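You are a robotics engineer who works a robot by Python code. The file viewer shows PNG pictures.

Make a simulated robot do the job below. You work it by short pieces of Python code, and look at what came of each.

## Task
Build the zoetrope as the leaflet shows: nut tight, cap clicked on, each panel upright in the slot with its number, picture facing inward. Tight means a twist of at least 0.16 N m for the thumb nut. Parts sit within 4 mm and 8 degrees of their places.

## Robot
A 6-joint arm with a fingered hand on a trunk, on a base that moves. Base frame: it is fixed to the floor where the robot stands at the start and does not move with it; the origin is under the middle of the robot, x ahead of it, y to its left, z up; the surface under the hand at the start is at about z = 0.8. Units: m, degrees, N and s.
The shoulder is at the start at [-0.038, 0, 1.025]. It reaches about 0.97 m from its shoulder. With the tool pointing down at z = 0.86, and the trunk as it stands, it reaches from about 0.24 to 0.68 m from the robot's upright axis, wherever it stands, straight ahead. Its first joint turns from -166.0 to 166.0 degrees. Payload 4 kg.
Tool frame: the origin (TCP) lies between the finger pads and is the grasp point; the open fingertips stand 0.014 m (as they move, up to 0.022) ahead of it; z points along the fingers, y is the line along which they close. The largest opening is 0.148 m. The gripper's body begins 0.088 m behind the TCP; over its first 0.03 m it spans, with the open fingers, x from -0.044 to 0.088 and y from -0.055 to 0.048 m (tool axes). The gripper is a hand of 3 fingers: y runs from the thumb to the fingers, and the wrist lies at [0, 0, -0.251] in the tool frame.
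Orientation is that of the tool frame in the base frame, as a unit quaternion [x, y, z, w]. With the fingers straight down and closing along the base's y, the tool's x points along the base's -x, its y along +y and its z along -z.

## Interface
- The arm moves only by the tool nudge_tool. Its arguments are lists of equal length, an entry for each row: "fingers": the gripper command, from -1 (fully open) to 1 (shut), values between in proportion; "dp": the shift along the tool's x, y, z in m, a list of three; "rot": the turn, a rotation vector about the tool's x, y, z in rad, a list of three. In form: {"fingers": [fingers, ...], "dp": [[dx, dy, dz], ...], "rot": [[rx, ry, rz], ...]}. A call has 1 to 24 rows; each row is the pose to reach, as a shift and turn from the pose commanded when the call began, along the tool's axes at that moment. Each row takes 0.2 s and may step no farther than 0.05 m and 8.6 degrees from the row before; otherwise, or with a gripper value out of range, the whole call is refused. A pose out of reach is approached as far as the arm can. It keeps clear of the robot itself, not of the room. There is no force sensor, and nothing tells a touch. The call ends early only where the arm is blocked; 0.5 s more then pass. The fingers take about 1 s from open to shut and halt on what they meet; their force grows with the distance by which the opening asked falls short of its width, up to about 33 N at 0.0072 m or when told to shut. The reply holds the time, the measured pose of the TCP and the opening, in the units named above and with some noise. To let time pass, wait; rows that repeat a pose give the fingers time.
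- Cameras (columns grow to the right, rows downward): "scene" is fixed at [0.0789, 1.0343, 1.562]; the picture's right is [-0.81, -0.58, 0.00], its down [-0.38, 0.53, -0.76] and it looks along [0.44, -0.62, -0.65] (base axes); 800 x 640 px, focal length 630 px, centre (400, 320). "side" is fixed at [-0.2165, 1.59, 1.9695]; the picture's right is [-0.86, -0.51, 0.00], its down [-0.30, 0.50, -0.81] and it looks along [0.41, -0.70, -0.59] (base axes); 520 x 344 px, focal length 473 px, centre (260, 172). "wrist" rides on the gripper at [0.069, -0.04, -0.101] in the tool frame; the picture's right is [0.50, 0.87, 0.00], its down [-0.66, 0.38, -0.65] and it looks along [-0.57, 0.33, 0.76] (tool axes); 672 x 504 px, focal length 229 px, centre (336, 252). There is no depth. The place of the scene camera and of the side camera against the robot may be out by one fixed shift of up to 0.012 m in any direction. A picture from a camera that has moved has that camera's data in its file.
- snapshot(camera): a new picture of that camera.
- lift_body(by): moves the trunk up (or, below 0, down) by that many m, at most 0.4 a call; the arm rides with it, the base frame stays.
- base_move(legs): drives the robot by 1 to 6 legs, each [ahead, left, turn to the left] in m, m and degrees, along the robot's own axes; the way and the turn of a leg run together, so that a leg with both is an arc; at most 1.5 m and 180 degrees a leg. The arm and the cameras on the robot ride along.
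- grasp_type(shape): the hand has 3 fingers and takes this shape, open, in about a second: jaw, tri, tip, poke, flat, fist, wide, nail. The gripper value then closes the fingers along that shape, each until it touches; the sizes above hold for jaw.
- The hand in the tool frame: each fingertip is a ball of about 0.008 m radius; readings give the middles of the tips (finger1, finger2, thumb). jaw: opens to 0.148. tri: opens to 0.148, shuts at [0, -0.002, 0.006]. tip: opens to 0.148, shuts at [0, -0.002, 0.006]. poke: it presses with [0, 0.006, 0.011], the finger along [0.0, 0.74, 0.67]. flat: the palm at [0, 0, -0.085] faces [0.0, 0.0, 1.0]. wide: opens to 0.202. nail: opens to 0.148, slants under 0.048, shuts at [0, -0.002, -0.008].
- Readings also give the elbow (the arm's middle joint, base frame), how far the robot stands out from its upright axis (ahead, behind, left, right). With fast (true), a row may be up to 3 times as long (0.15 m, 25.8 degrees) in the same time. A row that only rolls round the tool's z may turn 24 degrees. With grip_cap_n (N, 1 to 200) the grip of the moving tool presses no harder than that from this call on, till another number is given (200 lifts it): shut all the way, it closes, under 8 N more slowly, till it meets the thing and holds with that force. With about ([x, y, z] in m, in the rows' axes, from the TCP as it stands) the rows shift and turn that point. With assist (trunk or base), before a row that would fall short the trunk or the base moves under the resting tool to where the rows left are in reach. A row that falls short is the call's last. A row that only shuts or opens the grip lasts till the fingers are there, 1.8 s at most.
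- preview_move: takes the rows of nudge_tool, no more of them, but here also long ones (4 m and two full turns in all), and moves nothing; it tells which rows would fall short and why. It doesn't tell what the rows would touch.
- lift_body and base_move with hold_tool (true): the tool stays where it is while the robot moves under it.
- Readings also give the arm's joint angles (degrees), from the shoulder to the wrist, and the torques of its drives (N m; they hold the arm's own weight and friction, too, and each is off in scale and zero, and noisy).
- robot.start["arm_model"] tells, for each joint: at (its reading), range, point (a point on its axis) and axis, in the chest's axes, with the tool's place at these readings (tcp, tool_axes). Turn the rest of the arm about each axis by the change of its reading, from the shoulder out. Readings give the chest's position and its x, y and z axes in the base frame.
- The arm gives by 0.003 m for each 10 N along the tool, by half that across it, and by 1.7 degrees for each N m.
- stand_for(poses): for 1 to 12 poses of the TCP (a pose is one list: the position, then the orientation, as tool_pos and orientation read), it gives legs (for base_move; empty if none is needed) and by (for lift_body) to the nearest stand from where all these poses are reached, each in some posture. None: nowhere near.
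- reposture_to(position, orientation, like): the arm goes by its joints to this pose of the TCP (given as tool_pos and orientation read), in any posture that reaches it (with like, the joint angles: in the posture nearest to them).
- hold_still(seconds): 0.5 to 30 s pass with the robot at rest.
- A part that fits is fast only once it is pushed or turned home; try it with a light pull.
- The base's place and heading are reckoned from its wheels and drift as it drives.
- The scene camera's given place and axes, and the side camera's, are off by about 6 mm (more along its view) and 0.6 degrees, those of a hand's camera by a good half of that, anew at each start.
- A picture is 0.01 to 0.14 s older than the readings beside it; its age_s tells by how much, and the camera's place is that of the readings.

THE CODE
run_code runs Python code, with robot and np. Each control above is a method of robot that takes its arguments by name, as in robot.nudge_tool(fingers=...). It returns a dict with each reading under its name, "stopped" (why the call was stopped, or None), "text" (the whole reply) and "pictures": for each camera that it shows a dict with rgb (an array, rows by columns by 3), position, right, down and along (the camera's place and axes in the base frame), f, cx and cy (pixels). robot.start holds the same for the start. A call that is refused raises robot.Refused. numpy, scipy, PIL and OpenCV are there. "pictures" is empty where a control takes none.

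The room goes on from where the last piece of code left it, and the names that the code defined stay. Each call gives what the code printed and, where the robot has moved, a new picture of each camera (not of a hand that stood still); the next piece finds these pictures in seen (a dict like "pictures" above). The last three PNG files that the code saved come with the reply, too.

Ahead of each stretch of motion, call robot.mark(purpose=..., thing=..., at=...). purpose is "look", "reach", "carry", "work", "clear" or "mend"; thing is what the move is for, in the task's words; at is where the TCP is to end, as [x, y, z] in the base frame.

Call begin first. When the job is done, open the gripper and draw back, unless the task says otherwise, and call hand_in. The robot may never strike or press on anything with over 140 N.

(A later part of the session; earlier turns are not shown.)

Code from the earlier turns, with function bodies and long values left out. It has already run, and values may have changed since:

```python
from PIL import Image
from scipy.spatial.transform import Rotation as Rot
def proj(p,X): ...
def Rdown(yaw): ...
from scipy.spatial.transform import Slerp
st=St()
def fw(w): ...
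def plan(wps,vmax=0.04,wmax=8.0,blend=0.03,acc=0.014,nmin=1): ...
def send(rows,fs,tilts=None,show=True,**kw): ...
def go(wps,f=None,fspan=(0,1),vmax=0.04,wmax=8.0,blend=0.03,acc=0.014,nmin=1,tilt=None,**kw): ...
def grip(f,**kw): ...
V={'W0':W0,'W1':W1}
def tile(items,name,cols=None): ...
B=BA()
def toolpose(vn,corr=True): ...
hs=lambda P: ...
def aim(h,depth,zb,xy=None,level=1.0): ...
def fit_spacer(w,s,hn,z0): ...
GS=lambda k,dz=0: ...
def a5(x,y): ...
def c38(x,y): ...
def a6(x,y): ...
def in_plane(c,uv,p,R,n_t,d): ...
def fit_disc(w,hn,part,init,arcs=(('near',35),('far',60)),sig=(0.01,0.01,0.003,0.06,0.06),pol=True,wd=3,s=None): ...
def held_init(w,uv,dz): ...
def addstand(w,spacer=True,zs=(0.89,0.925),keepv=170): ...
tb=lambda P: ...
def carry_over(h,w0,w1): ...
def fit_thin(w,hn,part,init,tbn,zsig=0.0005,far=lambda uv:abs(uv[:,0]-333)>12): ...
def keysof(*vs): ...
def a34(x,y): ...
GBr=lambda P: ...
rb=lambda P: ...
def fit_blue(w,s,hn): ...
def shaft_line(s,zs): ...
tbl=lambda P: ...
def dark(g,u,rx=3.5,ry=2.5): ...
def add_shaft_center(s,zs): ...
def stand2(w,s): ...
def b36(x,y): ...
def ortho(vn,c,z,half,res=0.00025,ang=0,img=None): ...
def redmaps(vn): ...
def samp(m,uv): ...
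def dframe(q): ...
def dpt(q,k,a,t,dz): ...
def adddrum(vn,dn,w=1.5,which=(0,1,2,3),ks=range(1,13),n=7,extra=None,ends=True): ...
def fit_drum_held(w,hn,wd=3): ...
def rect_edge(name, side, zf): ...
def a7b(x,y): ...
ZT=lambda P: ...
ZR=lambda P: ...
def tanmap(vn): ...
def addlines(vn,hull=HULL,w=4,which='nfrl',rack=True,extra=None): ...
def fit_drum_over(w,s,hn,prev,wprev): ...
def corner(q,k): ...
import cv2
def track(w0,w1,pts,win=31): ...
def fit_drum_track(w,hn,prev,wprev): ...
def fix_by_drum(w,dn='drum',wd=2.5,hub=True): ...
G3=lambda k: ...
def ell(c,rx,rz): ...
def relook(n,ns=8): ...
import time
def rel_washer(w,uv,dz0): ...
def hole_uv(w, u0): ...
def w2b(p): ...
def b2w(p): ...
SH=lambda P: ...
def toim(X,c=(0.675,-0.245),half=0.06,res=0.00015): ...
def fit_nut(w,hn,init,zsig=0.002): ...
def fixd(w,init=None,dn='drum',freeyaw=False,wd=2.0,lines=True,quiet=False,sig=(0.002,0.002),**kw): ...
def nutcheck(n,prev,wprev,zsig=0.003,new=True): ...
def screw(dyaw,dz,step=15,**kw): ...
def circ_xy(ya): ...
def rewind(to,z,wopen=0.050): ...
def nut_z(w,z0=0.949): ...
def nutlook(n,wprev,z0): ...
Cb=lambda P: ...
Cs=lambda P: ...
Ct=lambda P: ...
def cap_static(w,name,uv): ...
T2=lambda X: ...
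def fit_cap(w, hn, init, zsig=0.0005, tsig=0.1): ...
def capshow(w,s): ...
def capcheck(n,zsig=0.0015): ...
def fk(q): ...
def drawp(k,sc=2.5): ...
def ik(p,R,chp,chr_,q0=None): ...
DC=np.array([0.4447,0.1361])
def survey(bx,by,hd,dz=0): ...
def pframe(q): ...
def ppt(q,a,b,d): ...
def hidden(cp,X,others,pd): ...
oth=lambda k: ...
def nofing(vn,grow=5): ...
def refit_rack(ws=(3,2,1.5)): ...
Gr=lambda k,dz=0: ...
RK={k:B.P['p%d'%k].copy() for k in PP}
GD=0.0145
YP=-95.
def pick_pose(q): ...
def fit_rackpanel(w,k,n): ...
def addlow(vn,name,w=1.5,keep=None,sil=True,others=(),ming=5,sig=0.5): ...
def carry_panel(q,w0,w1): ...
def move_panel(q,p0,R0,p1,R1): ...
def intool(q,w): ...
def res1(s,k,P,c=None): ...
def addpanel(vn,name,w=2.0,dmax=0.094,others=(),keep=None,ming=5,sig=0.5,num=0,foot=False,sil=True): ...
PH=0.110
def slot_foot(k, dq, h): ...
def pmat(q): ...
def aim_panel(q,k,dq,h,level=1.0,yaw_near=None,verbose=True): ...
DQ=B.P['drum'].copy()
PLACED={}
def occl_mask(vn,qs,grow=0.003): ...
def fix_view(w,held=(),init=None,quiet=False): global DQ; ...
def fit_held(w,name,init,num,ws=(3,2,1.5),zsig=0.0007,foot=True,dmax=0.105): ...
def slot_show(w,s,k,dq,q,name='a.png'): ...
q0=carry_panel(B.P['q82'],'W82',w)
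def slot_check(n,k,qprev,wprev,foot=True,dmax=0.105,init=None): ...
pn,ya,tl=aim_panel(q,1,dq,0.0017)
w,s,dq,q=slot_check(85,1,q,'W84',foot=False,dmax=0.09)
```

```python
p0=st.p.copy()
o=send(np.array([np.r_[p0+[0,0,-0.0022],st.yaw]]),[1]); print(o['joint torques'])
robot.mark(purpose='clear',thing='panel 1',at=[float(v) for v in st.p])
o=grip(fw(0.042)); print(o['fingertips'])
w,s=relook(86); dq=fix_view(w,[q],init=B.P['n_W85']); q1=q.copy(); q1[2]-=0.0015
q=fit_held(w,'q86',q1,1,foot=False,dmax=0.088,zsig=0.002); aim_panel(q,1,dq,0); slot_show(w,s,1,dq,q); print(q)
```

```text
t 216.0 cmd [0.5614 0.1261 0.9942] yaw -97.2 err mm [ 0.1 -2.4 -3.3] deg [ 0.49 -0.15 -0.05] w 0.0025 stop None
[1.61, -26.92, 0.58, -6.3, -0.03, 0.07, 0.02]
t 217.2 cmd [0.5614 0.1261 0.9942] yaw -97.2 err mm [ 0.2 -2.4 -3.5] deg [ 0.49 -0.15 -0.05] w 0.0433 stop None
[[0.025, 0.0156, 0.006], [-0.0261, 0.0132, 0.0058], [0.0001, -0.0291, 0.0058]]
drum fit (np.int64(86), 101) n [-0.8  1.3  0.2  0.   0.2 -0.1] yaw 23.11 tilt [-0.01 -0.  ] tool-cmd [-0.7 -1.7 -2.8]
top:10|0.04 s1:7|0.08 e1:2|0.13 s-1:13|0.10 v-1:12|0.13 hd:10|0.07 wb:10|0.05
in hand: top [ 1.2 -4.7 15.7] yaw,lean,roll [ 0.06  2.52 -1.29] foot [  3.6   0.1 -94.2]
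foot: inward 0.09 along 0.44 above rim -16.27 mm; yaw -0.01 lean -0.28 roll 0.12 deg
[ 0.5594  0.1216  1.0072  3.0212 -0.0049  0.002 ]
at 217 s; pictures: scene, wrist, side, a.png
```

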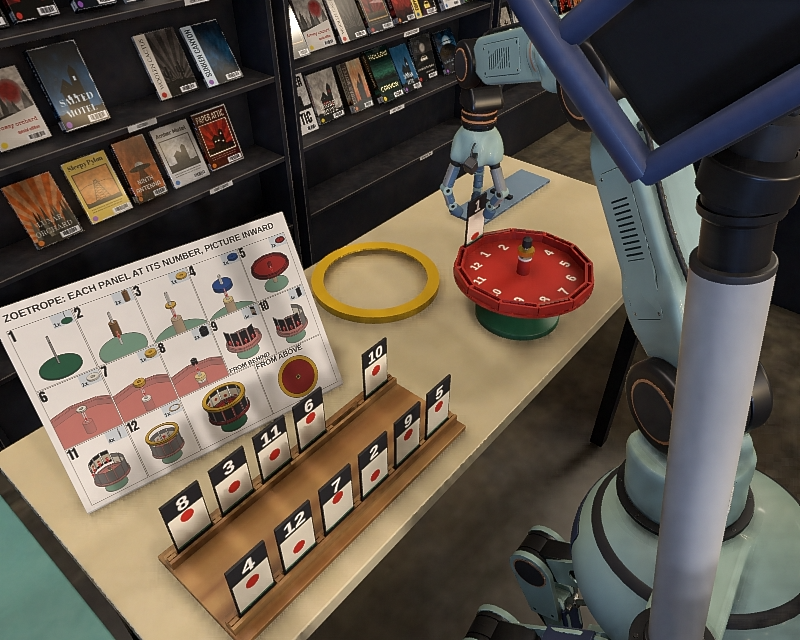

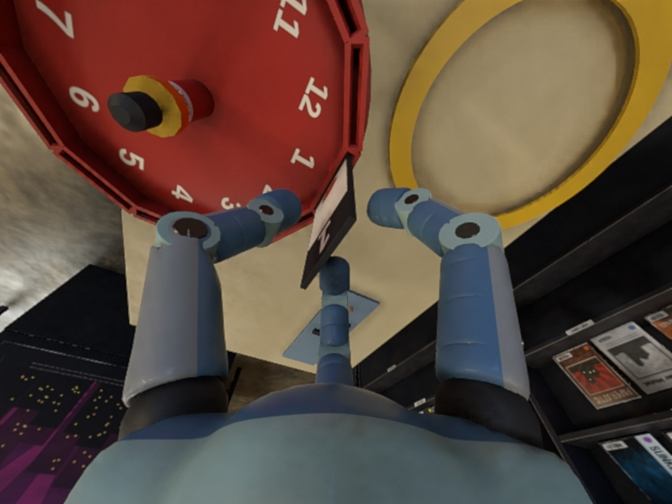

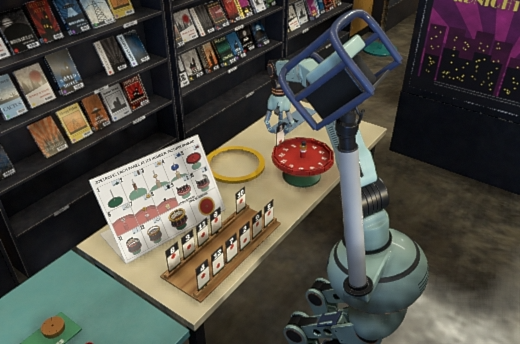

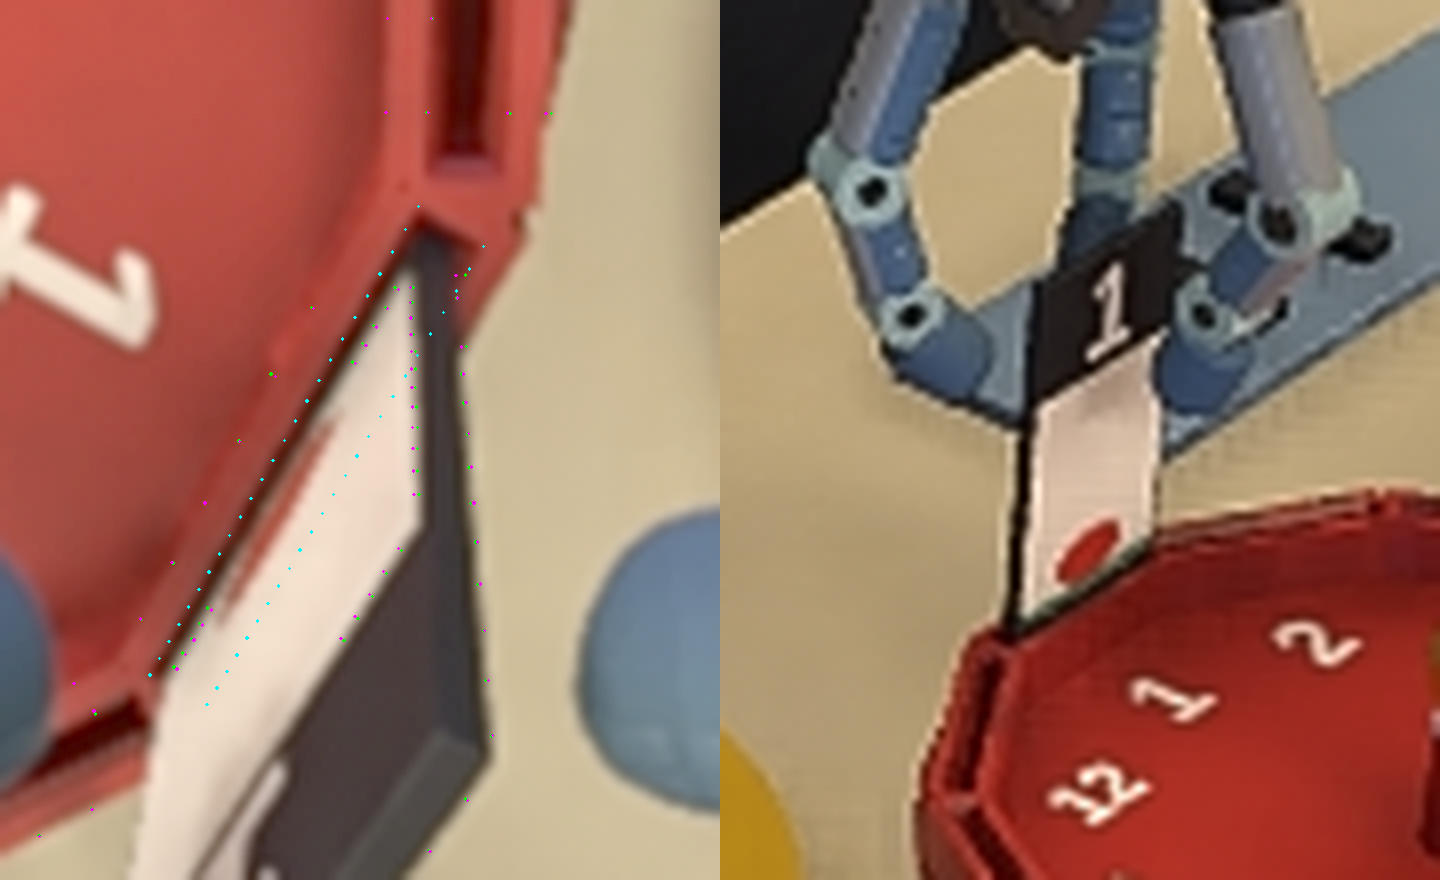

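```python
PLACED[1]=q.copy(); INRACK=set(range(2,13)); DQ[5]=np.radians(23.05)
QH=np.array([0.0008,-0.0049,0.0146,np.radians(-90.),np.radians(2.3),np.radians(-0.4)])  # expected panel in hand
OFF_R=np.array([-0.0022,-0.0010,-0.0012]); OFF_D=np.array([-0.0004,-0.0013,-0.0022])
def box_dist(X,q):
    o,u,n,v=pframe(q); Y=X-o; d=np.stack([abs(Y@u)-0.027,abs(Y@n)-0.002,abs(Y@v+PH/2)-PH/2],-1); return np.linalg.norm(np.maximum(d,0),axis=-1)
def clearance(rows,tilts,held,r_tip,skip=(),skip_placed=(),verbose=False):
    Q=np.vstack([np.r_[st.p,st.yaw],rows]); T=[st.tilt]+list(tilts); out={}
    a=np.radians([-90,30,150]); tips=np.stack([r_tip*np.cos(a),r_tip*np.sin(a),0*a+0.006],1); kn=np.stack([(r_tip+0.022)*np.cos(a),(r_tip+0.022)*np.sin(a),0*a-0.02],1)
    if held: PPt=Rdown(0).inv().apply(np.array([ppt(QH,x,0,d) for x in np.linspace(-.027,.027,7) for d in np.linspace(0,PH,9)]))
    for i in range(len(Q)-1):
        for f in (0.25,0.5,0.75,1):
            g=Q[i]*(1-f)+Q[i+1]*f; R=T[i+1]*Rdown(g[3]); p=b2w(g[:3])+OFF_R*0.8
            X=p+R.apply(np.vstack([tips,kn])); rad=np.r_[[0.008]*3,[0.012]*3]
            if held: X=np.vstack([X,p+R.apply(PPt)]); rad=np.r_[rad,[0.002]*len(PPt)]
            D={('rack',j):box_dist(X,RK[j]) for j in INRACK if j not in skip}; D.update({('slot',j):box_dist(X,qq) for j,qq in PLACED.items() if j not in skip_placed})
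            rr=np.linalg.norm(X[:,:2]-DC,axis=1)
            D['cap']=np.hypot(np.maximum(rr-0.015,0),np.maximum(X[:,2]-0.973,0)); D['rim']=np.hypot(np.maximum(abs(rr-0.118)-0.011,0),np.maximum(X[:,2]-0.9135,0))+rad*(rad<0.003)
            for k_,d in D.items():
                m=(d-rad).min()
                if k_ not in out or m<out[k_][0]: out[k_]=(m,i)
    return sorted([(round(m*1000,1),k_,i) for k_,(m,i) in out.items()],key=lambda x:x[0])[:4]
def tilts_to(tl,n,a=0.2,b=0.9):
    sl=Slerp([0,1],Rot.concatenate([st.tilt,tl])); return [sl(float(np.clip(((i+1)/n-a)/(b-a),0,1))) for i in range(n)]
def with_yaw(pts,y0,y1,i0,i1):
    # spread the turn over the waypoints i0..i1 by their spacing
    s_=np.r_[0,np.cumsum(np.linalg.norm(np.diff(np.array(pts),axis=0),axis=1))]; f=np.clip((s_-s_[i0])/(s_[i1]-s_[i0]),0,1)
    return [(p,y0+(y1-y0)*x) for p,x in zip(pts,f)]
def pick_cmd(k):
    o,u,n,v=pframe(RK[k]); return w2b(o-0.004*n-[0,0,GD]-OFF_R)
def to_rack_rows(k):
    tg=pick_cmd(k); up=np.r_[st.p[:2],1.055]; ab=np.r_[tg[:2],0.975]; d=ab[:2]-up[:2]
    # stay high until the drum's edge is behind
    f=0.05
    while f<0.8 and np.linalg.norm(up[:2]+f*d-DC)<0.19: f+=0.05
    mid=np.r_[up[:2]+f*d,1.05]
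    rows=plan(with_yaw([up,mid,ab,tg],st.yaw,YP,0,2),0.046,8.3,[0.025,0.06,0.03],0.013); return rows,tilts_to(Rot.identity(),len(rows),0.15,0.7)
SLOTYAW={k:(23.05-30*k-90 if k<=8 else 23.05-30*k-90+360) for k in range(1,13)}
def hover_cmd(k,h=0.006,side=0.0015,out=0.0):
    az=DQ[5]-np.radians(30*k)+np.pi; des=np.r_[0,0,0,az,0,0]; Rt=pmat(des)*pmat(QH).inv()*Rdown(0)
    n=np.array([np.cos(az),np.sin(az),0]); u=np.array([-n[1],n[0],0])
    foot=slot_foot(k,DQ,h)+side*u-out*n; p=foot-(Rt*Rdown(0).inv()).apply(ppt(QH,0,0,PH))
    Rn=Rot.from_rotvec([-0.005,0.001,-0.004])*Rt; x=Rn.apply([-1,0,0]); ya=np.degrees(np.arctan2(x[1],x[0])); ya=SLOTYAW[k]+(ya-SLOTYAW[k]+180)%360-180
    return w2b(p-OFF_D),ya,Rn*Rdown(ya).inv(),n,u
def to_slot_rows(k,verbose=True,**kw):
    pn,ya,tl,n,u=hover_cmd(k,**kw); best=None
    for zc in (1.05,1.075,1.10,1.125,1.14):
        for inw,sd in ((0,0.012),(0.03,0.02),(-0.04,0.03),(-0.05,0.0),(0.0,0.05)):
            up=np.r_[st.p[:2],max(1.05,zc-0.04)]; pre=pn+inw*n+sd*u; pre[2]=max(pn[2]+0.028,zc-0.0 if zc>1.11 else zc-0.015)
            m=(up+pre)/2; m[2]=zc
            rows=plan(with_yaw([up,m,pre,pn],YP,ya,0,2),0.044,8.3,[0.03,0.08,0.04],0.011); T=tilts_to(tl,len(rows),0.3,0.9)
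            if best is not None and len(rows)>=len(best[0]) and best[3]: continue
            c=clearance(rows,T,True,0.009,skip=(k,)); bad=[x for x in c if x[0]<(5.5 if (x[1]=='rim' or x[1][0]=='slot') and x[2]>=len(rows)-3 else 11)]
            cand=(rows,T,c,not bad,(zc,inw,sd))
            if best is None or (cand[3] and (not best[3] or len(rows)<len(best[0]))) or (not best[3] and c[0][0]>best[2][0][0]): best=cand
        if best[3]: break
    if verbose: print('to slot',k,'rows',len(best[0]),best[2:])
    return best[0],best[1]
rows,T=to_rack_rows(2); print(len(rows),clearance(rows,T,False,0.029)); print(np.round(rows,3))
sv=(st.p.copy(),st.yaw,st.tilt); st.p,st.yaw,st.tilt=pick_cmd(2),YP,Rot.identity()
t0=time.time(); r2,T2=to_slot_rows(2); print(np.round(r2,3),time.time()-t0); st.p,st.yaw,st.tilt=sv
```

```text
17 [(np.float64(6.8), ('slot', 1), 1), (np.float64(8.9), ('rack', 2), 15), (np.float64(16.5), ('rack', 7), 15), (np.float64(16.5), ('rack', 9), 16)]
[[  0.561   0.126   1.007 -97.202]
 [  0.561   0.126   1.033 -97.201]
 [  0.554   0.152   1.054 -97.091]
 [  0.542   0.196   1.053 -96.899]
 [  0.529   0.24    1.052 -96.708]
 [  0.517   0.284   1.051 -96.516]
 [  0.504   0.328   1.046 -96.324]
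 [  0.492   0.371   1.038 -96.132]
 [  0.48    0.414   1.028 -95.94 ]
 [  0.468   0.457   1.017 -95.749]
 [  0.455   0.5     1.006 -95.557]
 [  0.443   0.543   0.996 -95.366]
 [  0.431   0.586   0.985 -95.174]
 [  0.421   0.62    0.966 -95.022]
 [  0.42    0.625   0.936 -95.   ]
 [  0.42    0.625   0.915 -95.   ]
 [  0.42    0.625   0.905 -95.   ]]
to slot 2 rows 21 ([(np.float64(6.1), ('slot', 1), 20), (np.float64(7.1), 'rim', 20), (np.float64(11.3), ('rack', 9), 4), (np.float64(13.5), ('rack', 7), 0)], True, (1.075, 0, 0.012))
[[   0.42     0.625    0.915  -95.   ]
 [   0.42     0.625    0.937  -95.   ]
 [   0.42     0.625    0.969  -95.   ]
 [   0.42     0.625    1.011  -95.   ]
 [   0.423    0.61     1.049  -95.819]
 [   0.431    0.569    1.055  -98.156]
 [   0.439    0.527    1.059 -100.524]
 [   0.447    0.486    1.062 -102.893]
 [   0.455    0.444    1.066 -105.261]
 [   0.463    0.402    1.069 -107.63 ]
 [   0.471    0.36     1.072 -110.003]
 [   0.479    0.319    1.072 -112.377]
 [   0.488    0.277    1.072 -114.749]
 [   0.496    0.235    1.069 -117.118]
 [   0.504    0.193    1.067 -119.487]
 [   0.512    0.151    1.065 -121.856]
 [   0.52     0.109    1.063 -124.224]
 [   0.527    0.076    1.059 -126.125]
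 [   0.533    0.062    1.042 -127.165]
 [   0.536    0.065    1.025 -127.179]
 [   0.537    0.067    1.017 -127.179]] 0.8906638622283936
at 217 s; pictures: none, as the robot has not moved
```

```python
def clearance(rows,tilts,held,r_tip,skip=(),skip_placed=()):
    Q=np.vstack([np.r_[st.p,st.yaw],rows]); out={}; n=len(rows)
    ts=np.arange(1,4*n+9)/4; G=np.stack([np.interp(ts,np.arange(n+1),Q[:,j]) for j in range(4)],1); F=G.copy(); cur=Q[0].copy()
    for i in range(len(G)): cur+=(G[i]-cur)*(1-np.exp(-0.05/0.18)); F[i]=cur
    a=np.radians([-90,30,150]); tips=np.stack([r_tip*np.cos(a),r_tip*np.sin(a),0*a+0.006],1); kn=np.stack([(r_tip+0.022)*np.cos(a),(r_tip+0.022)*np.sin(a),0*a-0.02],1)
    L=np.vstack([tips,kn]); rad=np.r_[[0.008]*3,[0.012]*3]
    if held: PPt=Rdown(0).inv().apply(np.array([ppt(QH,x,0,d) for x in np.linspace(-.027,.027,7) for d in np.linspace(0,PH,9)])); L=np.vstack([L,PPt]); rad=np.r_[rad,[0.002]*len(PPt)]
    idx=np.minimum((ts-1e-6).astype(int),n-1); idx=np.r_[idx,idx]; A=np.vstack([G,F])
    Rm=(Rot.concatenate([tilts[i] for i in idx])*Rot.from_euler('z',A[:,3:4],degrees=True)*Rot.from_quat([0,1,0,0])).as_matrix()
    X=(b2w(A[:,:3])+(OFF_R+OFF_D)/2)[:,None,:]+np.einsum('nij,kj->nki',Rm,L)
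    D={('rack',j):box_dist(X,RK[j]) for j in INRACK if j not in skip}; D.update({('slot',j):box_dist(X,qq) for j,qq in PLACED.items() if j not in skip_placed})
    rr=np.linalg.norm(X[...,:2]-DC,axis=-1)
    D['cap']=np.hypot(np.maximum(rr-0.015,0),np.maximum(X[...,2]-0.973,0)); D['rim']=np.hypot(np.maximum(abs(rr-0.118)-0.011,0),np.maximum(X[...,2]-0.9135,0))+rad*(rad<0.003)
    for k_,d in D.items():
        m=(d-rad).min(1); out[k_]=(m.min(),int(idx[m.argmin()]))
    return sorted([(round(float(m)*1000,1),k_,i) for k_,(m,i) in out.items()],key=lambda x:x[0])[:4]
def to_rack_rows(k,zup=1.065,zab=0.985):
    tg=pick_cmd(k); up=np.r_[st.p[:2],zup]; ab=np.r_[tg[:2],zab]; d=ab[:2]-up[:2]; f=0.05
    while f<0.8 and np.linalg.norm(up[:2]+f*d-DC)<0.19: f+=0.05
    mid=np.r_[up[:2]+f*d,zup-0.01]
    rows=plan(with_yaw([up,mid,ab,tg],st.yaw,YP,0,2),0.046,8.3,[0.022,0.06,0.025],0.012); return rows,tilts_to(Rot.identity(),len(rows),0.2,0.7)
NV=[86]
def nxt(): NV[0]+=1; return NV[0]
def go_rack(k):
    rows,T=to_rack_rows(k); c=clearance(rows,T,False,0.029); print('rows',len(rows),c)
    assert c[0][0]>4.5
    robot.mark(purpose='reach',thing='panel %d'%k,at=[float(v) for v in rows[-1][:3]])
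    o=send(rows,[st.f]*len(rows),tilts=T); assert not o['stopped']
    n=nxt(); w,s=relook(n); name='q%d'%n; B.add(name,RK[k],[0.004,0.004,0.002,0.02,0.02,0.01]); kf=nofing(w)
    for ww in (4,2.5,1.5):
        kk=addpanel(w,name,w=ww,others=[RK[j] for j in INRACK if j!=k],keep=kf,num=k); B.solve([name],kk,it=4)
    r=np.concatenate([B.res1(x,B.P) for x in kk]); t=intool(B.P[name],w)
    print('fit',len(r),round(float(np.median(abs(r))),2),'in hand: top',np.round(t[:3]*1000,1),np.round(np.degrees(t[3:])+[90,0,0],2))
    Image.fromarray(B.draw(w,np.array((270,130,410,310)),4)).save('a.png')
    return w,B.P[name],t,len(r)>45 and np.median(abs(r))<0.2
w,qr,t,ok=go_rack(2)
```

```text
rows 18 [(7.3, ('slot', 1), 1), (9.4, ('rack', 2), 16), (16.2, ('rack', 9), 17), (16.9, ('rack', 7), 17)]
t 221.1 cmd [0.4199 0.6246 0.9047] yaw -95.0 err mm [-2.6 -0.7 -1. ] deg [ 0.24 -0.09  0.22] w 0.0435 stop None
fit 68 0.05 in hand: top [-0.3 -3.4 14.3] [-0.29 -0.07 -0.13]
at 221 s; pictures: scene, wrist, side, a.png
```

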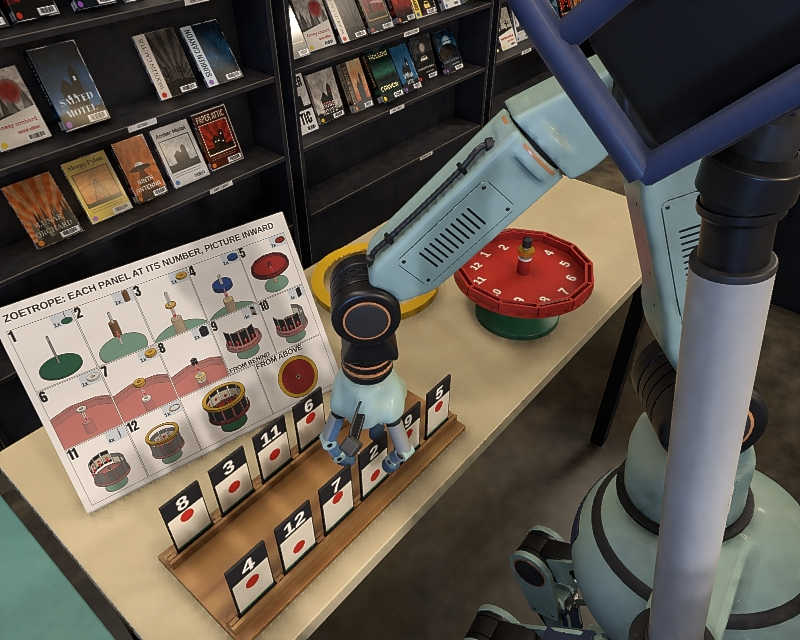

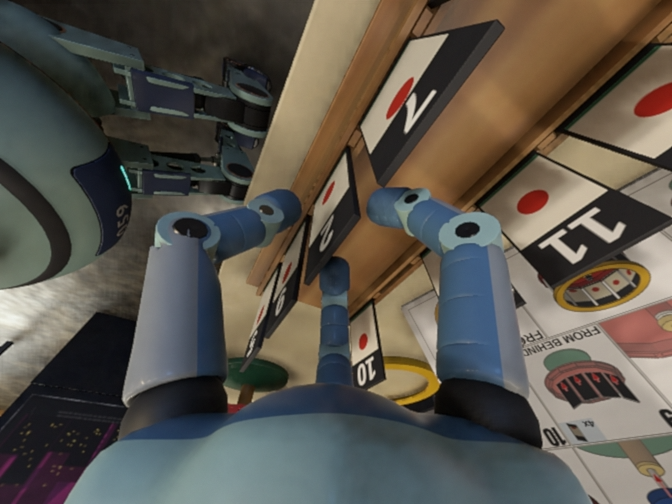

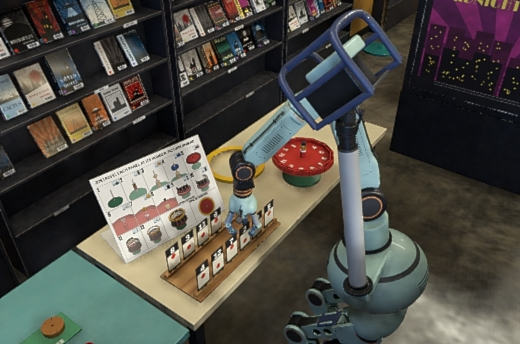

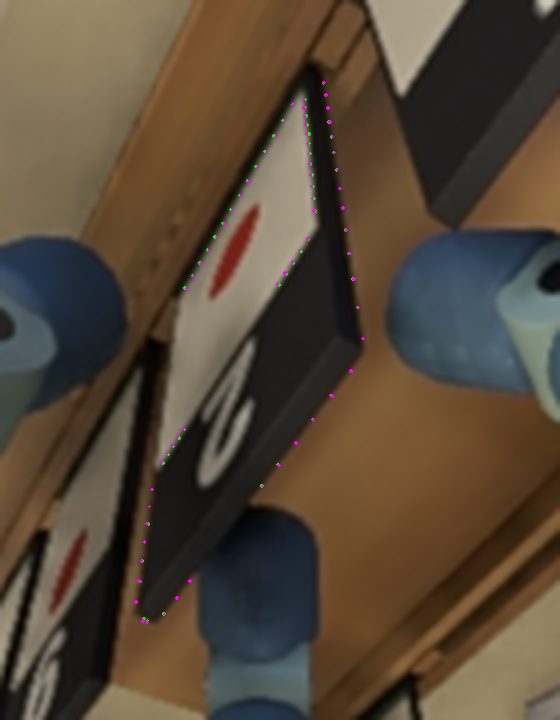

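```python
def hand_to_world(t,w):
    p,R=toolpose(w); return move_panel(t,np.zeros(3),Rdown(0),p,R)
def fit_held2(w,name,t0,num,foot=True,dmax=0.105,zsig=0.0007,starts=((0,0),(1.5,0),(-1.5,0),(3,0),(-3,0),(0,2),(0,-2))):
    best=None; kf=nofing(w)
    for dl,dr in starts:
        t=t0+np.r_[0,0,0,0,np.radians(dl),np.radians(dr)]; init=hand_to_world(t,w)
        B.add(name,init,[0.004,0.004,zsig,0.05,0.05,0.03])
        for i,ww in enumerate((3,2,1.5)):
            kk=addpanel(w,name,w=ww,dmax=dmax,keep=kf,num=num,foot=False); B.solve([name],kk,it=4)
        r=np.concatenate([B.res1(x,B.P) for x in kk]); sc=(abs(r)<0.3).sum(); nw=len(B.res1((w,name+'wb'),B.P)) if (w,name+'wb') in B.obs else 0
        if best is None or sc>best[0]: best=(sc,B.P[name].copy(),B.pri[name])
        if sc>=48 and sc>0.85*len(r) and nw>=5: break
    B.P[name]=best[1]; B.pri[name]=best[2]
    kk=addpanel(w,name,w=1.5,dmax=dmax,keep=kf,num=num,foot=foot); B.obs.pop((w,name+'bc'),None); kk=[x for x in kk if x in B.obs]; B.solve([name],kk,it=4)
    t=intool(B.P[name],w); rr={k[1][len(name):]:B.res1(k,B.P) for k in kk}
    print(' '.join('%s:%d|%.2f'%(k,len(r),np.median(abs(r)) if len(r) else 0) for k,r in rr.items()))
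    print('in hand: top',np.round(t[:3]*1000,1),'yaw,lean,roll',np.round(np.degrees(t[3:])+[90,0,0],2),'foot',np.round(ppt(t,0,0,PH)*1000,1)); return B.P[name],t,best[0]
def foot_err(q,k,dq):
    az=dq[5]-np.radians(30*k)+np.pi; n=np.array([np.cos(az),np.sin(az),0]); u=np.array([-n[1],n[0],0]); e=ppt(q,0,0,PH)-slot_foot(k,dq,0); return np.array([e@n,e@u,e[2]])*1000
class H: pass
def slot_look(k,t0,img='a.png',**kw):
    n=nxt(); w,s=relook(n); dq=fix_view(w,[hand_to_world(t0,w)]); q,t,sc=fit_held2(w,'q%d'%n,t0,k,**kw)
    aim_panel(q,k,dq,0); slot_show(w,s,k,dq,q,img); H.w,H.s,H.dq,H.q,H.t,H.sc,H.e=w,s,dq,q,t,sc,foot_err(q,k,dq); return H.e
def take_and_carry(k,t,**kw):
    robot.mark(purpose='reach',thing='panel %d'%k,at=[float(v) for v in st.p])
    QH[0]=t[0]+0.0003; QH[2]=t[2]
    rows,T=to_slot_rows(k,**kw)
    o=send(np.array([np.r_[st.p,st.yaw]]*2),[1]*2,grip_cap_n=4); print(o['fingertips'])
    robot.mark(purpose='carry',thing='panel %d'%k,at=[float(v) for v in rows[-1][:3]])
    o=send(rows,[1]*len(rows),tilts=T); INRACK.discard(k); assert not o['stopped']
    print('j7',o['joint angles'][6]); return slot_look(k,QH.copy())
take_and_carry(2,t)
```

```text
to slot 2 rows 22 ([(6.3, ('slot', 1), 21), (6.3, 'rim', 21), (11.9, ('rack', 9), 4), (13.2, ('rack', 7), 0)], True, (1.1, 0, 0.012))
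t 223.2 cmd [0.4199 0.6246 0.9047] yaw -95.0 err mm [-2.5 -0.7 -0.5] deg [ 0.24 -0.09  0.22] w 0.0053 stop None
[[0.0066, 0.004, 0.005], [-0.0069, 0.0036, 0.0062], [0.0005, -0.0131, 0.0063]]
t 228.1 cmd [0.5369 0.0662 1.0172] yaw -127.2 err mm [ 0.2 -0.6 -4.3] deg [ 0.23 -0.33  0.4 ] w 0.0047 stop None
j7 -6.6
drum fit (np.int64(107), 125) n [-0.4 -1.1  0.7  0.3 -0.2  0. ] yaw 23.11 tilt [0.01 0.02] tool-cmd [-0.9 -1.1 -3.2]
top:5|0.05 s1:7|0.04 e1:2|0.39 s-1:13|0.10 v-1:12|0.09 hd:6|0.02 wb:13|0.01 bt:1|0.22
in hand: top [-0.7 -5.2 14. ] yaw,lean,roll [-0.07  2.66 -1.56] foot [  2.3  -0.1 -95.8]
foot: inward 0.03 along 3.05 above rim 4.72 mm; yaw -0.03 lean 0.40 roll -0.98 deg
at 228 s; pictures: scene, wrist, side, a.png
```

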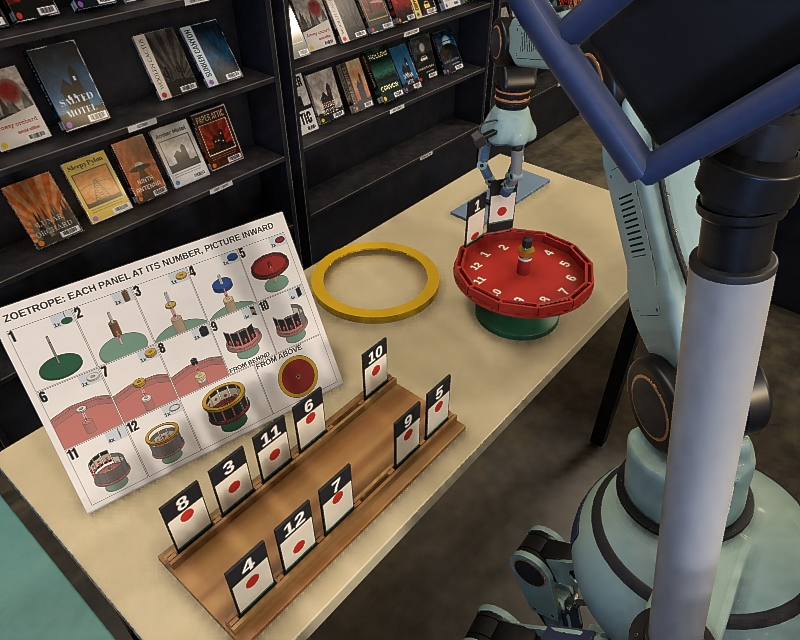

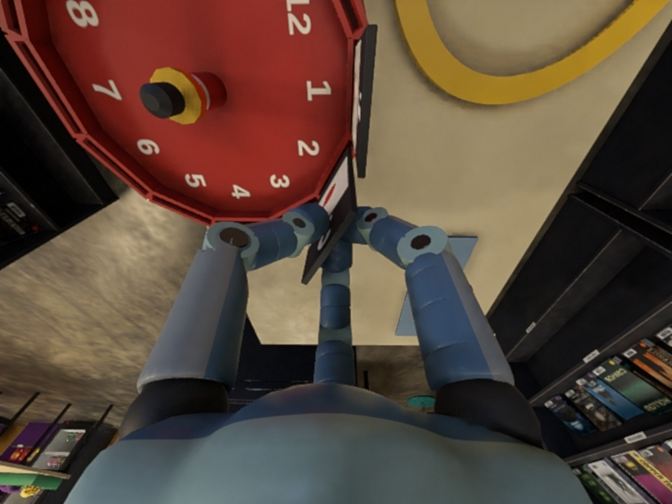

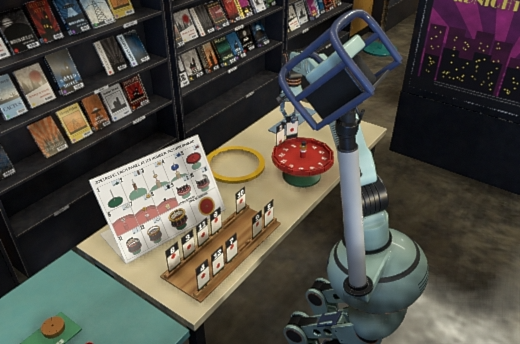

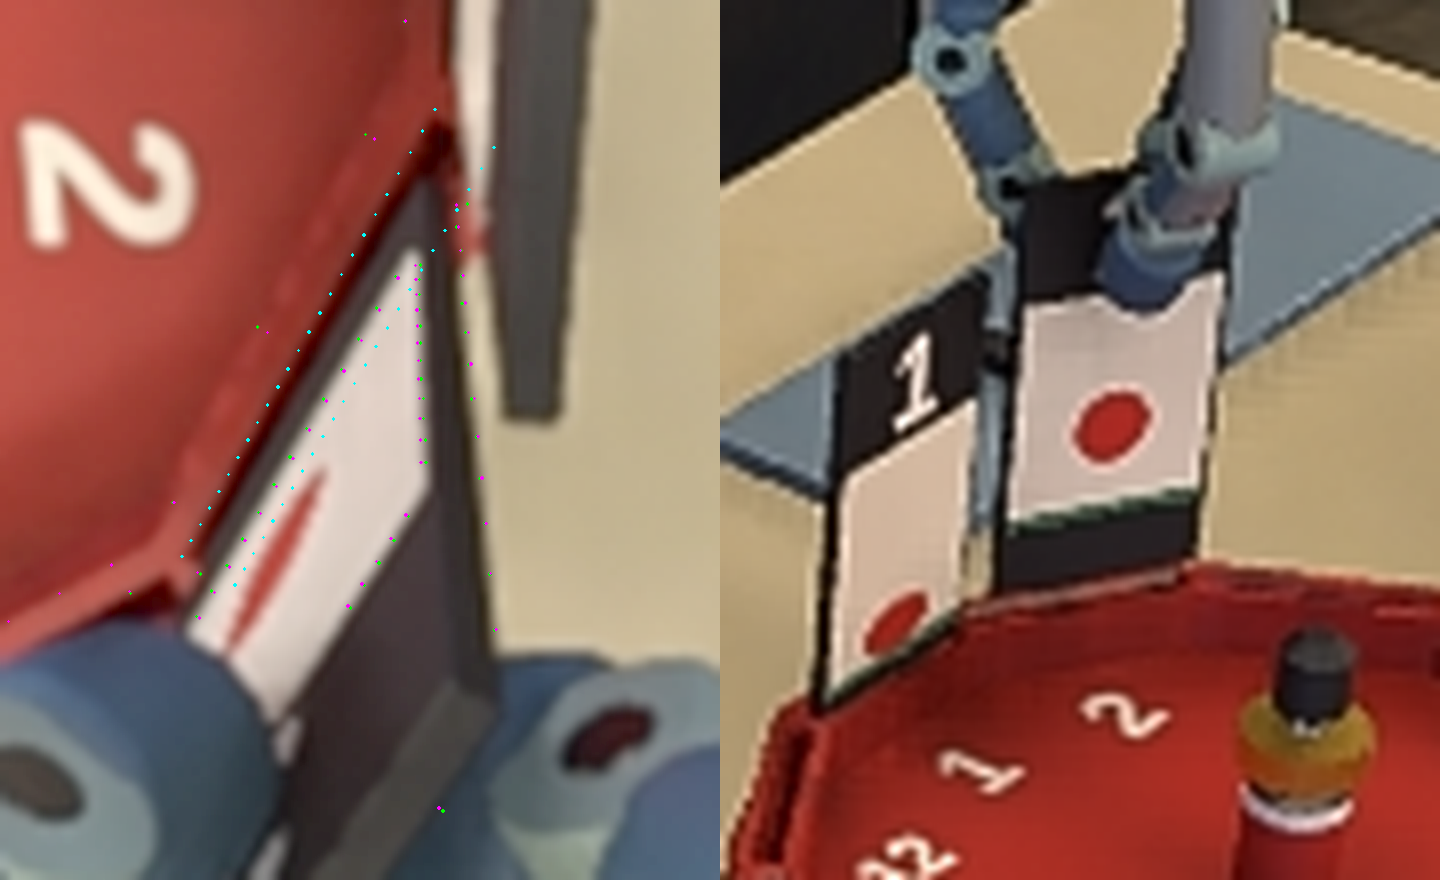

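```python
QH[4]=np.radians(2.6); QH[5]=np.radians(-1.4); QH[1]=-0.0051
def centre(k,h=0.002):
    pn,ya,tl=aim_panel(H.q,k,H.dq,h,verbose=False)
    robot.mark(purpose='carry',thing='panel %d'%k,at=[float(v) for v in pn])
    go([(pn,ya)],tilt=tl,nmin=2,acc=0.004); return slot_look(k,H.t.copy(),img='b.png',starts=((0,0),(1,0),(-1,0)))
def insert(k,depth=0.0168):
    h0=min(H.e[2]/1000,0.0025); pn,ya,tl=aim_panel(H.q,k,H.dq,h0,verbose=False)
    robot.mark(purpose='carry',thing='panel %d'%k,at=[float(pn[0]),float(pn[1]),float(pn[2]-h0-depth)])
    zs=[-0.0005,-h0-0.0012,-h0-0.0055,-h0-0.011,-h0-0.015,-h0-depth]
    o=send(np.array([np.r_[pn+[0,0,dz],ya] for dz in zs]),[1]*len(zs),tilts=[tl]*len(zs)); assert not o['stopped']
    t0=H.t.copy(); e=slot_look(k,t0,img='b.png',foot=False,dmax=0.088,zsig=0.002,starts=((0,0),(1,0),(-1,0)))
    return e[2]<-14.8 and abs(e[0])<1.5 and abs(e[1])<2 and H.sc>35
def release(k):
    robot.mark(purpose='clear',thing='panel %d'%k,at=[float(v) for v in st.p])
    grip(fw(0.042)); e=slot_look(k,H.t.copy(),img='b.png',foot=False,dmax=0.088,zsig=0.002,starts=((0,0),(1,0),(-1,0)))
    PLACED[k]=H.q.copy(); DQ[5]=H.dq[5]; return e[2]<-15.0 and H.sc>35
e=centre(2)
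if abs(e[0])<1.5 and abs(e[1])<1.6 and H.sc>40:
    if insert(2): print('seated',release(2))
```

```text
t 228.7 cmd [0.5382 0.0669 1.0145] yaw -127.1 err mm [ 1.3 -0.4 -3.9] deg [ 0.28 -0.16  0.24] w 0.0047 stop None
drum fit (np.int64(98), 119) n [-0.4  1.1 -0.  -0.5 -0.3 -0. ] yaw 23.09 tilt [ 0.02 -0.03] tool-cmd [-0.1 -0.9 -2.9]
top:5|0.06 s1:7|0.06 e1:2|0.25 s-1:5|0.06 v-1:12|0.11 hd:6|0.02 wb:13|0.02 bt:0|0.00
in hand: top [-0.7 -5.2 13.9] yaw,lean,roll [-0.08  2.65 -1.57] foot [  2.4  -0.1 -95.9]
foot: inward -0.51 along -0.77 above rim 2.31 mm; yaw 0.00 lean 0.01 roll 0.09 deg
t 230.4 cmd [0.5375 0.0667 0.9954] yaw -127.1 err mm [-0.2  1.  -3.8] deg [ 0.39 -0.32  0.24] w 0.0047 stop None
drum fit (np.int64(73), 96) n [ 0.1  1.4  1.2  0.2 -0.4 -0.2] yaw 23.67 tilt [0.02 0.01] tool-cmd [ 0.1 -0.7 -3.5]
top:4|0.06 s1:7|0.04 e1:2|0.12 s-1:13|0.20 v-1:12|0.11 hd:6|0.01 wb:13|0.03
in hand: top [-0.6 -5.2 13.8] yaw,lean,roll [ 0.11  2.8  -1.51] foot [  2.3   0.2 -96.1]
foot: inward -0.35 along 0.78 above rim -17.62 mm; yaw -0.35 lean 0.17 roll 0.11 deg
t 231.5 cmd [0.5375 0.0667 0.9954] yaw -127.1 err mm [-0.1  1.  -3.8] deg [ 0.39 -0.32  0.24] w 0.0406 stop None
drum fit (np.int64(66), 82) n [-0.   2.   1.7  0.3 -0.2 -0.1] yaw 23.31 tilt [0.02 0.01] tool-cmd [ 0.  -0.1 -3. ]
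top:13|0.20 s1:0|0.00 e1:0|0.00 s-1:12|0.11 v-1:3|1.03 hd:7|0.59 wb:14|0.09
in hand: top [-1.3 -4.8 13.8] yaw,lean,roll [ 0.15  2.97 -2.9 ] foot [  4.2   0.9 -95.9]
foot: inward -0.69 along 1.54 above rim -16.97 mm; yaw 0.05 lean 0.34 roll -1.29 deg
seated True
at 232 s; pictures: scene, wrist, side, b.png
```

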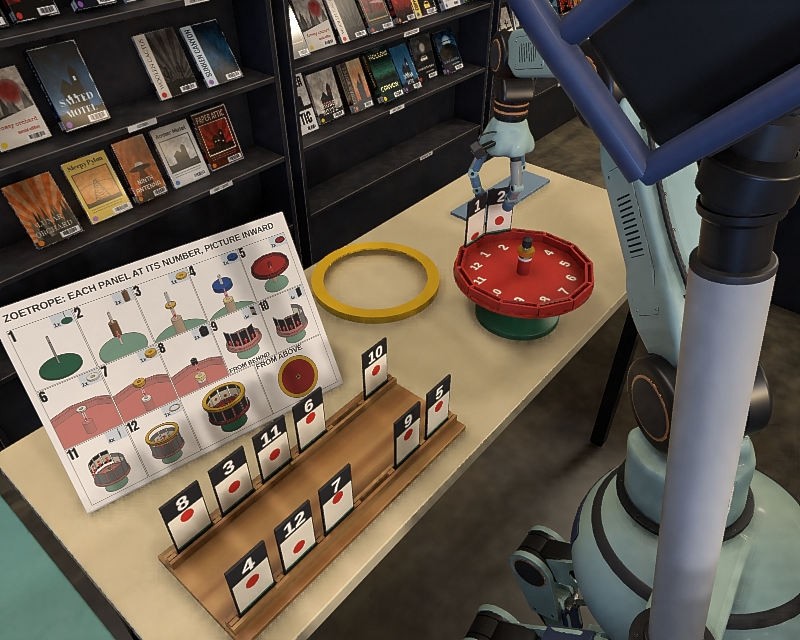

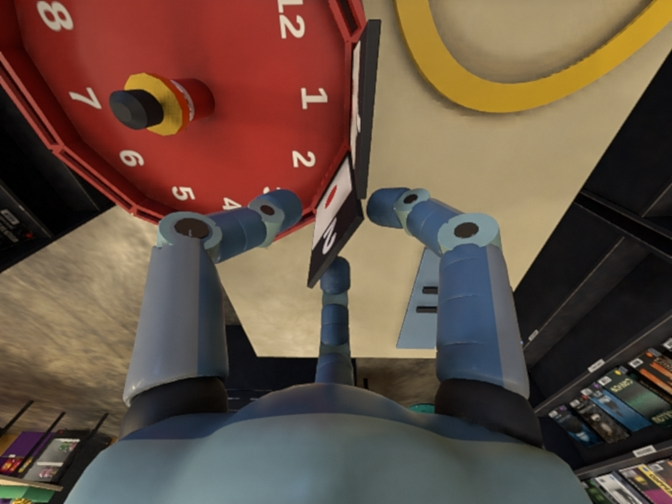

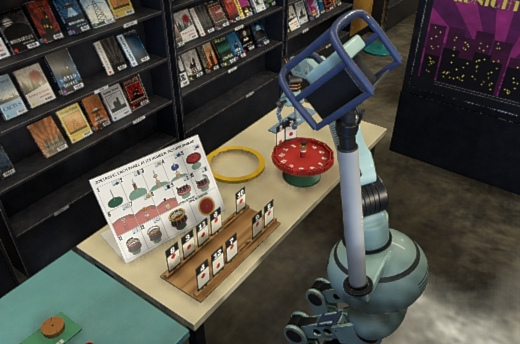

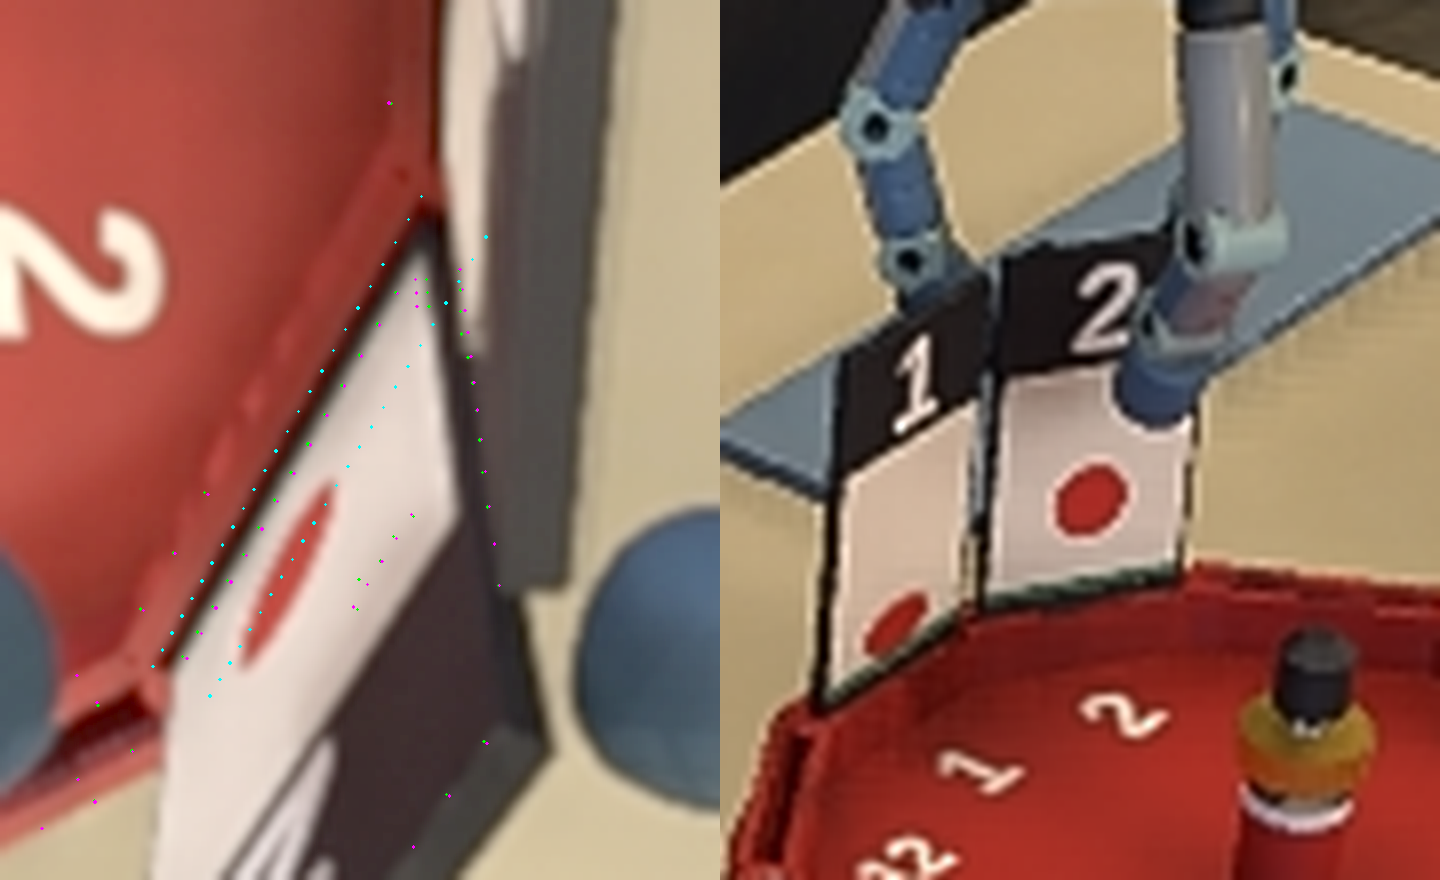

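```python
def seated(k,dq,lean=0.,roll=0.,h=-0.0163):
    az=dq[5]-np.radians(30*k)+np.pi; q=np.r_[0,0,0,az,np.radians(lean),np.radians(roll)]
    q[:3]=slot_foot(k,dq,h)-ppt(q,0,0,PH); return q
def fit_seated(views,k,dq,name=None,leans=(0,-1.5,1.5,-3,3,-4.5,4.5),verbose=True):
    name=name or 'f%d'%k; best=None
    for l in leans:
        B.add(name,seated(k,dq,l),[0.004,0.004,0.001,0.02,0.04,0.01])
        for ww in (2.5,1.5):
            kk=[]
            for vn in views: kk+=addpanel(vn,name,w=ww if vn[0]=='W' else 1.2,dmax=0.088,keep=nofing(vn) if vn[0]=='W' else None,num=k,others=[q for j,q in PLACED.items() if j!=k],ming=6)
            B.solve([name],kk,it=3)
        r=np.concatenate([B.res1(x,B.P) for x in kk]); sc=(abs(r)<0.25).sum()
        if best is None or sc>best[0]: best=(sc,len(r),B.P[name].copy())
    q=best[2]; B.P[name]=q; e=foot_err(q,k,dq); az=dq[5]-np.radians(30*k)+np.pi
    for vn in views: addpanel(vn,name,w=1.2,dmax=0.088,keep=nofing(vn) if vn[0]=='W' else None,num=k,others=[q for j,q in PLACED.items() if j!=k],ming=6)
    if verbose: print('panel',k,best[:2],'foot',np.round(e,1),'yaw %.1f lean(in+) %.2f roll %.2f'%(np.degrees((q[3]-az+np.pi)%(2*np.pi)-np.pi),np.degrees(q[4]),np.degrees(q[5])),'top apothem %.1f z %.4f'%(1000*np.linalg.norm(q[:2]-dq[:2]),q[2]))
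    return q
for k in [k for k in keysof(H.w) if k[1][0]=='q']: del B.obs[k]
PLACED[2]=fit_seated([H.w],2,H.dq); fit_seated([H.w],1,H.dq); fit_seated([H.s],1,H.dq,name='g1_'); fit_seated([H.s],2,H.dq,name='g2_')
Image.fromarray(B.draw(H.w,np.array((270,10,420,310)),4)).save('a.png')
```

```text
panel 2 (np.int64(55), 57) foot [  0.3  -0.1 -16.2] yaw 0.1 lean(in+) -1.96 roll 0.05 top apothem 118.7 z 1.0072
panel 1 (np.int64(36), 39) foot [  0.3   0.  -16. ] yaw 0.1 lean(in+) -0.49 roll 0.08 top apothem 115.9 z 1.0074
panel 1 (np.int64(51), 55) foot [  0.7   1.2 -16.3] yaw -0.1 lean(in+) 0.22 roll -0.04 top apothem 114.1 z 1.0072
panel 2 (np.int64(45), 62) foot [  0.4   0.9 -16.1] yaw 0.1 lean(in+) -1.37 roll -0.16 top apothem 117.4 z 1.0074
at 232 s; pictures: a.png
```

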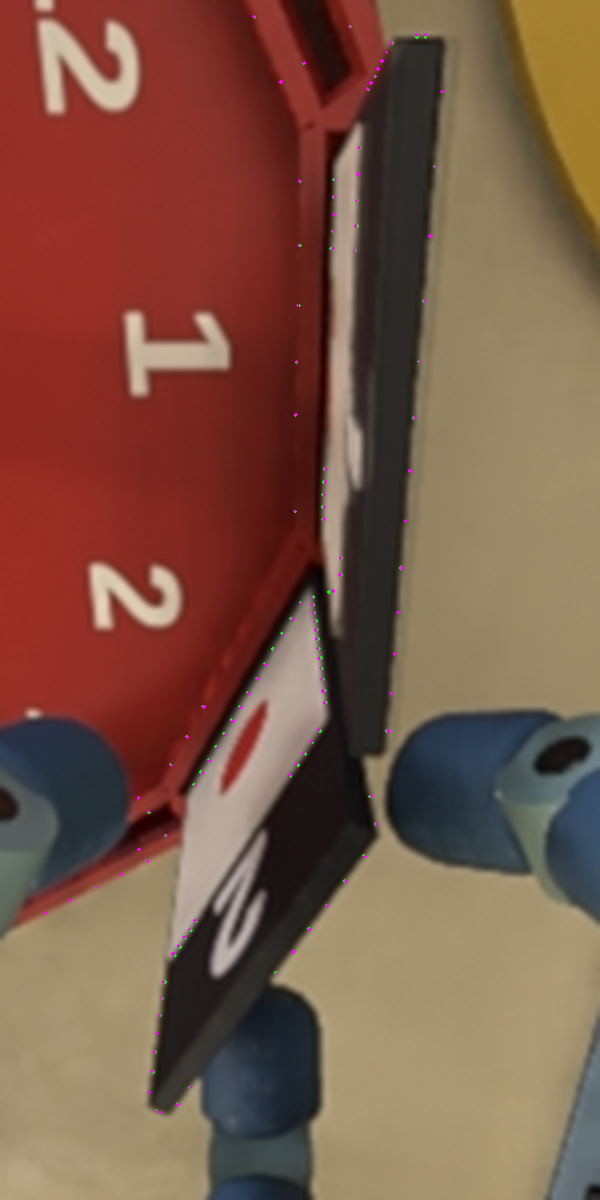

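```python
DQ[5]=np.radians(23.2)
def insert(k,depth=0.0158):
    h0=min(H.e[2]/1000,0.0025); pn,ya,tl=aim_panel(H.q,k,H.dq,h0,verbose=False)
    robot.mark(purpose='carry',thing='panel %d'%k,at=[float(pn[0]),float(pn[1]),float(pn[2]-h0-depth)])
    zs=[-0.0005,-h0-0.0012,-h0-0.0055,-h0-0.011,-h0-0.0145,-h0-depth]
    o=send(np.array([np.r_[pn+[0,0,dz],ya] for dz in zs]),[1]*len(zs),tilts=[tl]*len(zs),grip_cap_n=2.5); assert not o['stopped']
    t0=H.t.copy(); e=slot_look(k,t0,img='b.png',foot=False,dmax=0.088,zsig=0.002,starts=((0,0),(1,0),(-1,0)))
    return e[2]<-14.0 and abs(e[0])<1.5 and abs(e[1])<2 and H.sc>35
def release(k):
    robot.mark(purpose='clear',thing='panel %d'%k,at=[float(v) for v in st.p])
    grip(fw(0.042)); n=nxt(); w,s=relook(n); dq=fix_view(w,[hand_to_world(H.t,w)],init=B.P['n_'+H.w]); H.w,H.s,H.dq=w,s,dq
    q=fit_seated([w],k,dq); PLACED[k]=q.copy(); DQ[5]=dq[5]; slot_show(w,s,k,dq,q,'c.png'); e=foot_err(q,k,dq); return e[2]<-15.0
def fetch(k,**kw):
    w,qr,t,ok=go_rack(k)
    if not(ok and abs(t[0])<0.004 and abs(t[1]+0.004)<0.003 and abs(t[2]-0.0145)<0.003): print('CHECK the pick'); return None
    kw.setdefault('side',0.0003)
    return take_and_carry(k,t,**kw)
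def finish(k):
    e=H.e
    if H.sc<40 or np.hypot(e[0],e[1])>7: print('CHECK hover'); return False
    if np.hypot(e[0],e[1])>1.5 or e[2]>6.5: e=centre(k)
    if not(abs(e[0])<1.6 and abs(e[1])<1.7 and H.sc>40 and e[2]>0): print('CHECK centre'); return False
    if not insert(k): print('CHECK insert'); return False
    ok=release(k); print('seated',ok); return ok
e=fetch(3)
```

```text
rows 22 [(4.2, ('slot', 2), 1), (9.4, ('rack', 3), 20), (12.7, ('slot', 1), 1), (15.7, ('rack', 11), 21)]
Traceback (most recent call last):
  File "code142", line 25, in <module>
    e=fetch(3)
  File "code142", line 14, in fetch
    w,qr,t,ok=go_rack(k)
              ~~~~~~~^^^
  File "code138", line 26, in go_rack
    assert c[0][0]>4.5
           ^^^^^^^^^^^
AssertionError
at 232 s; pictures: none, as the robot has not moved
```

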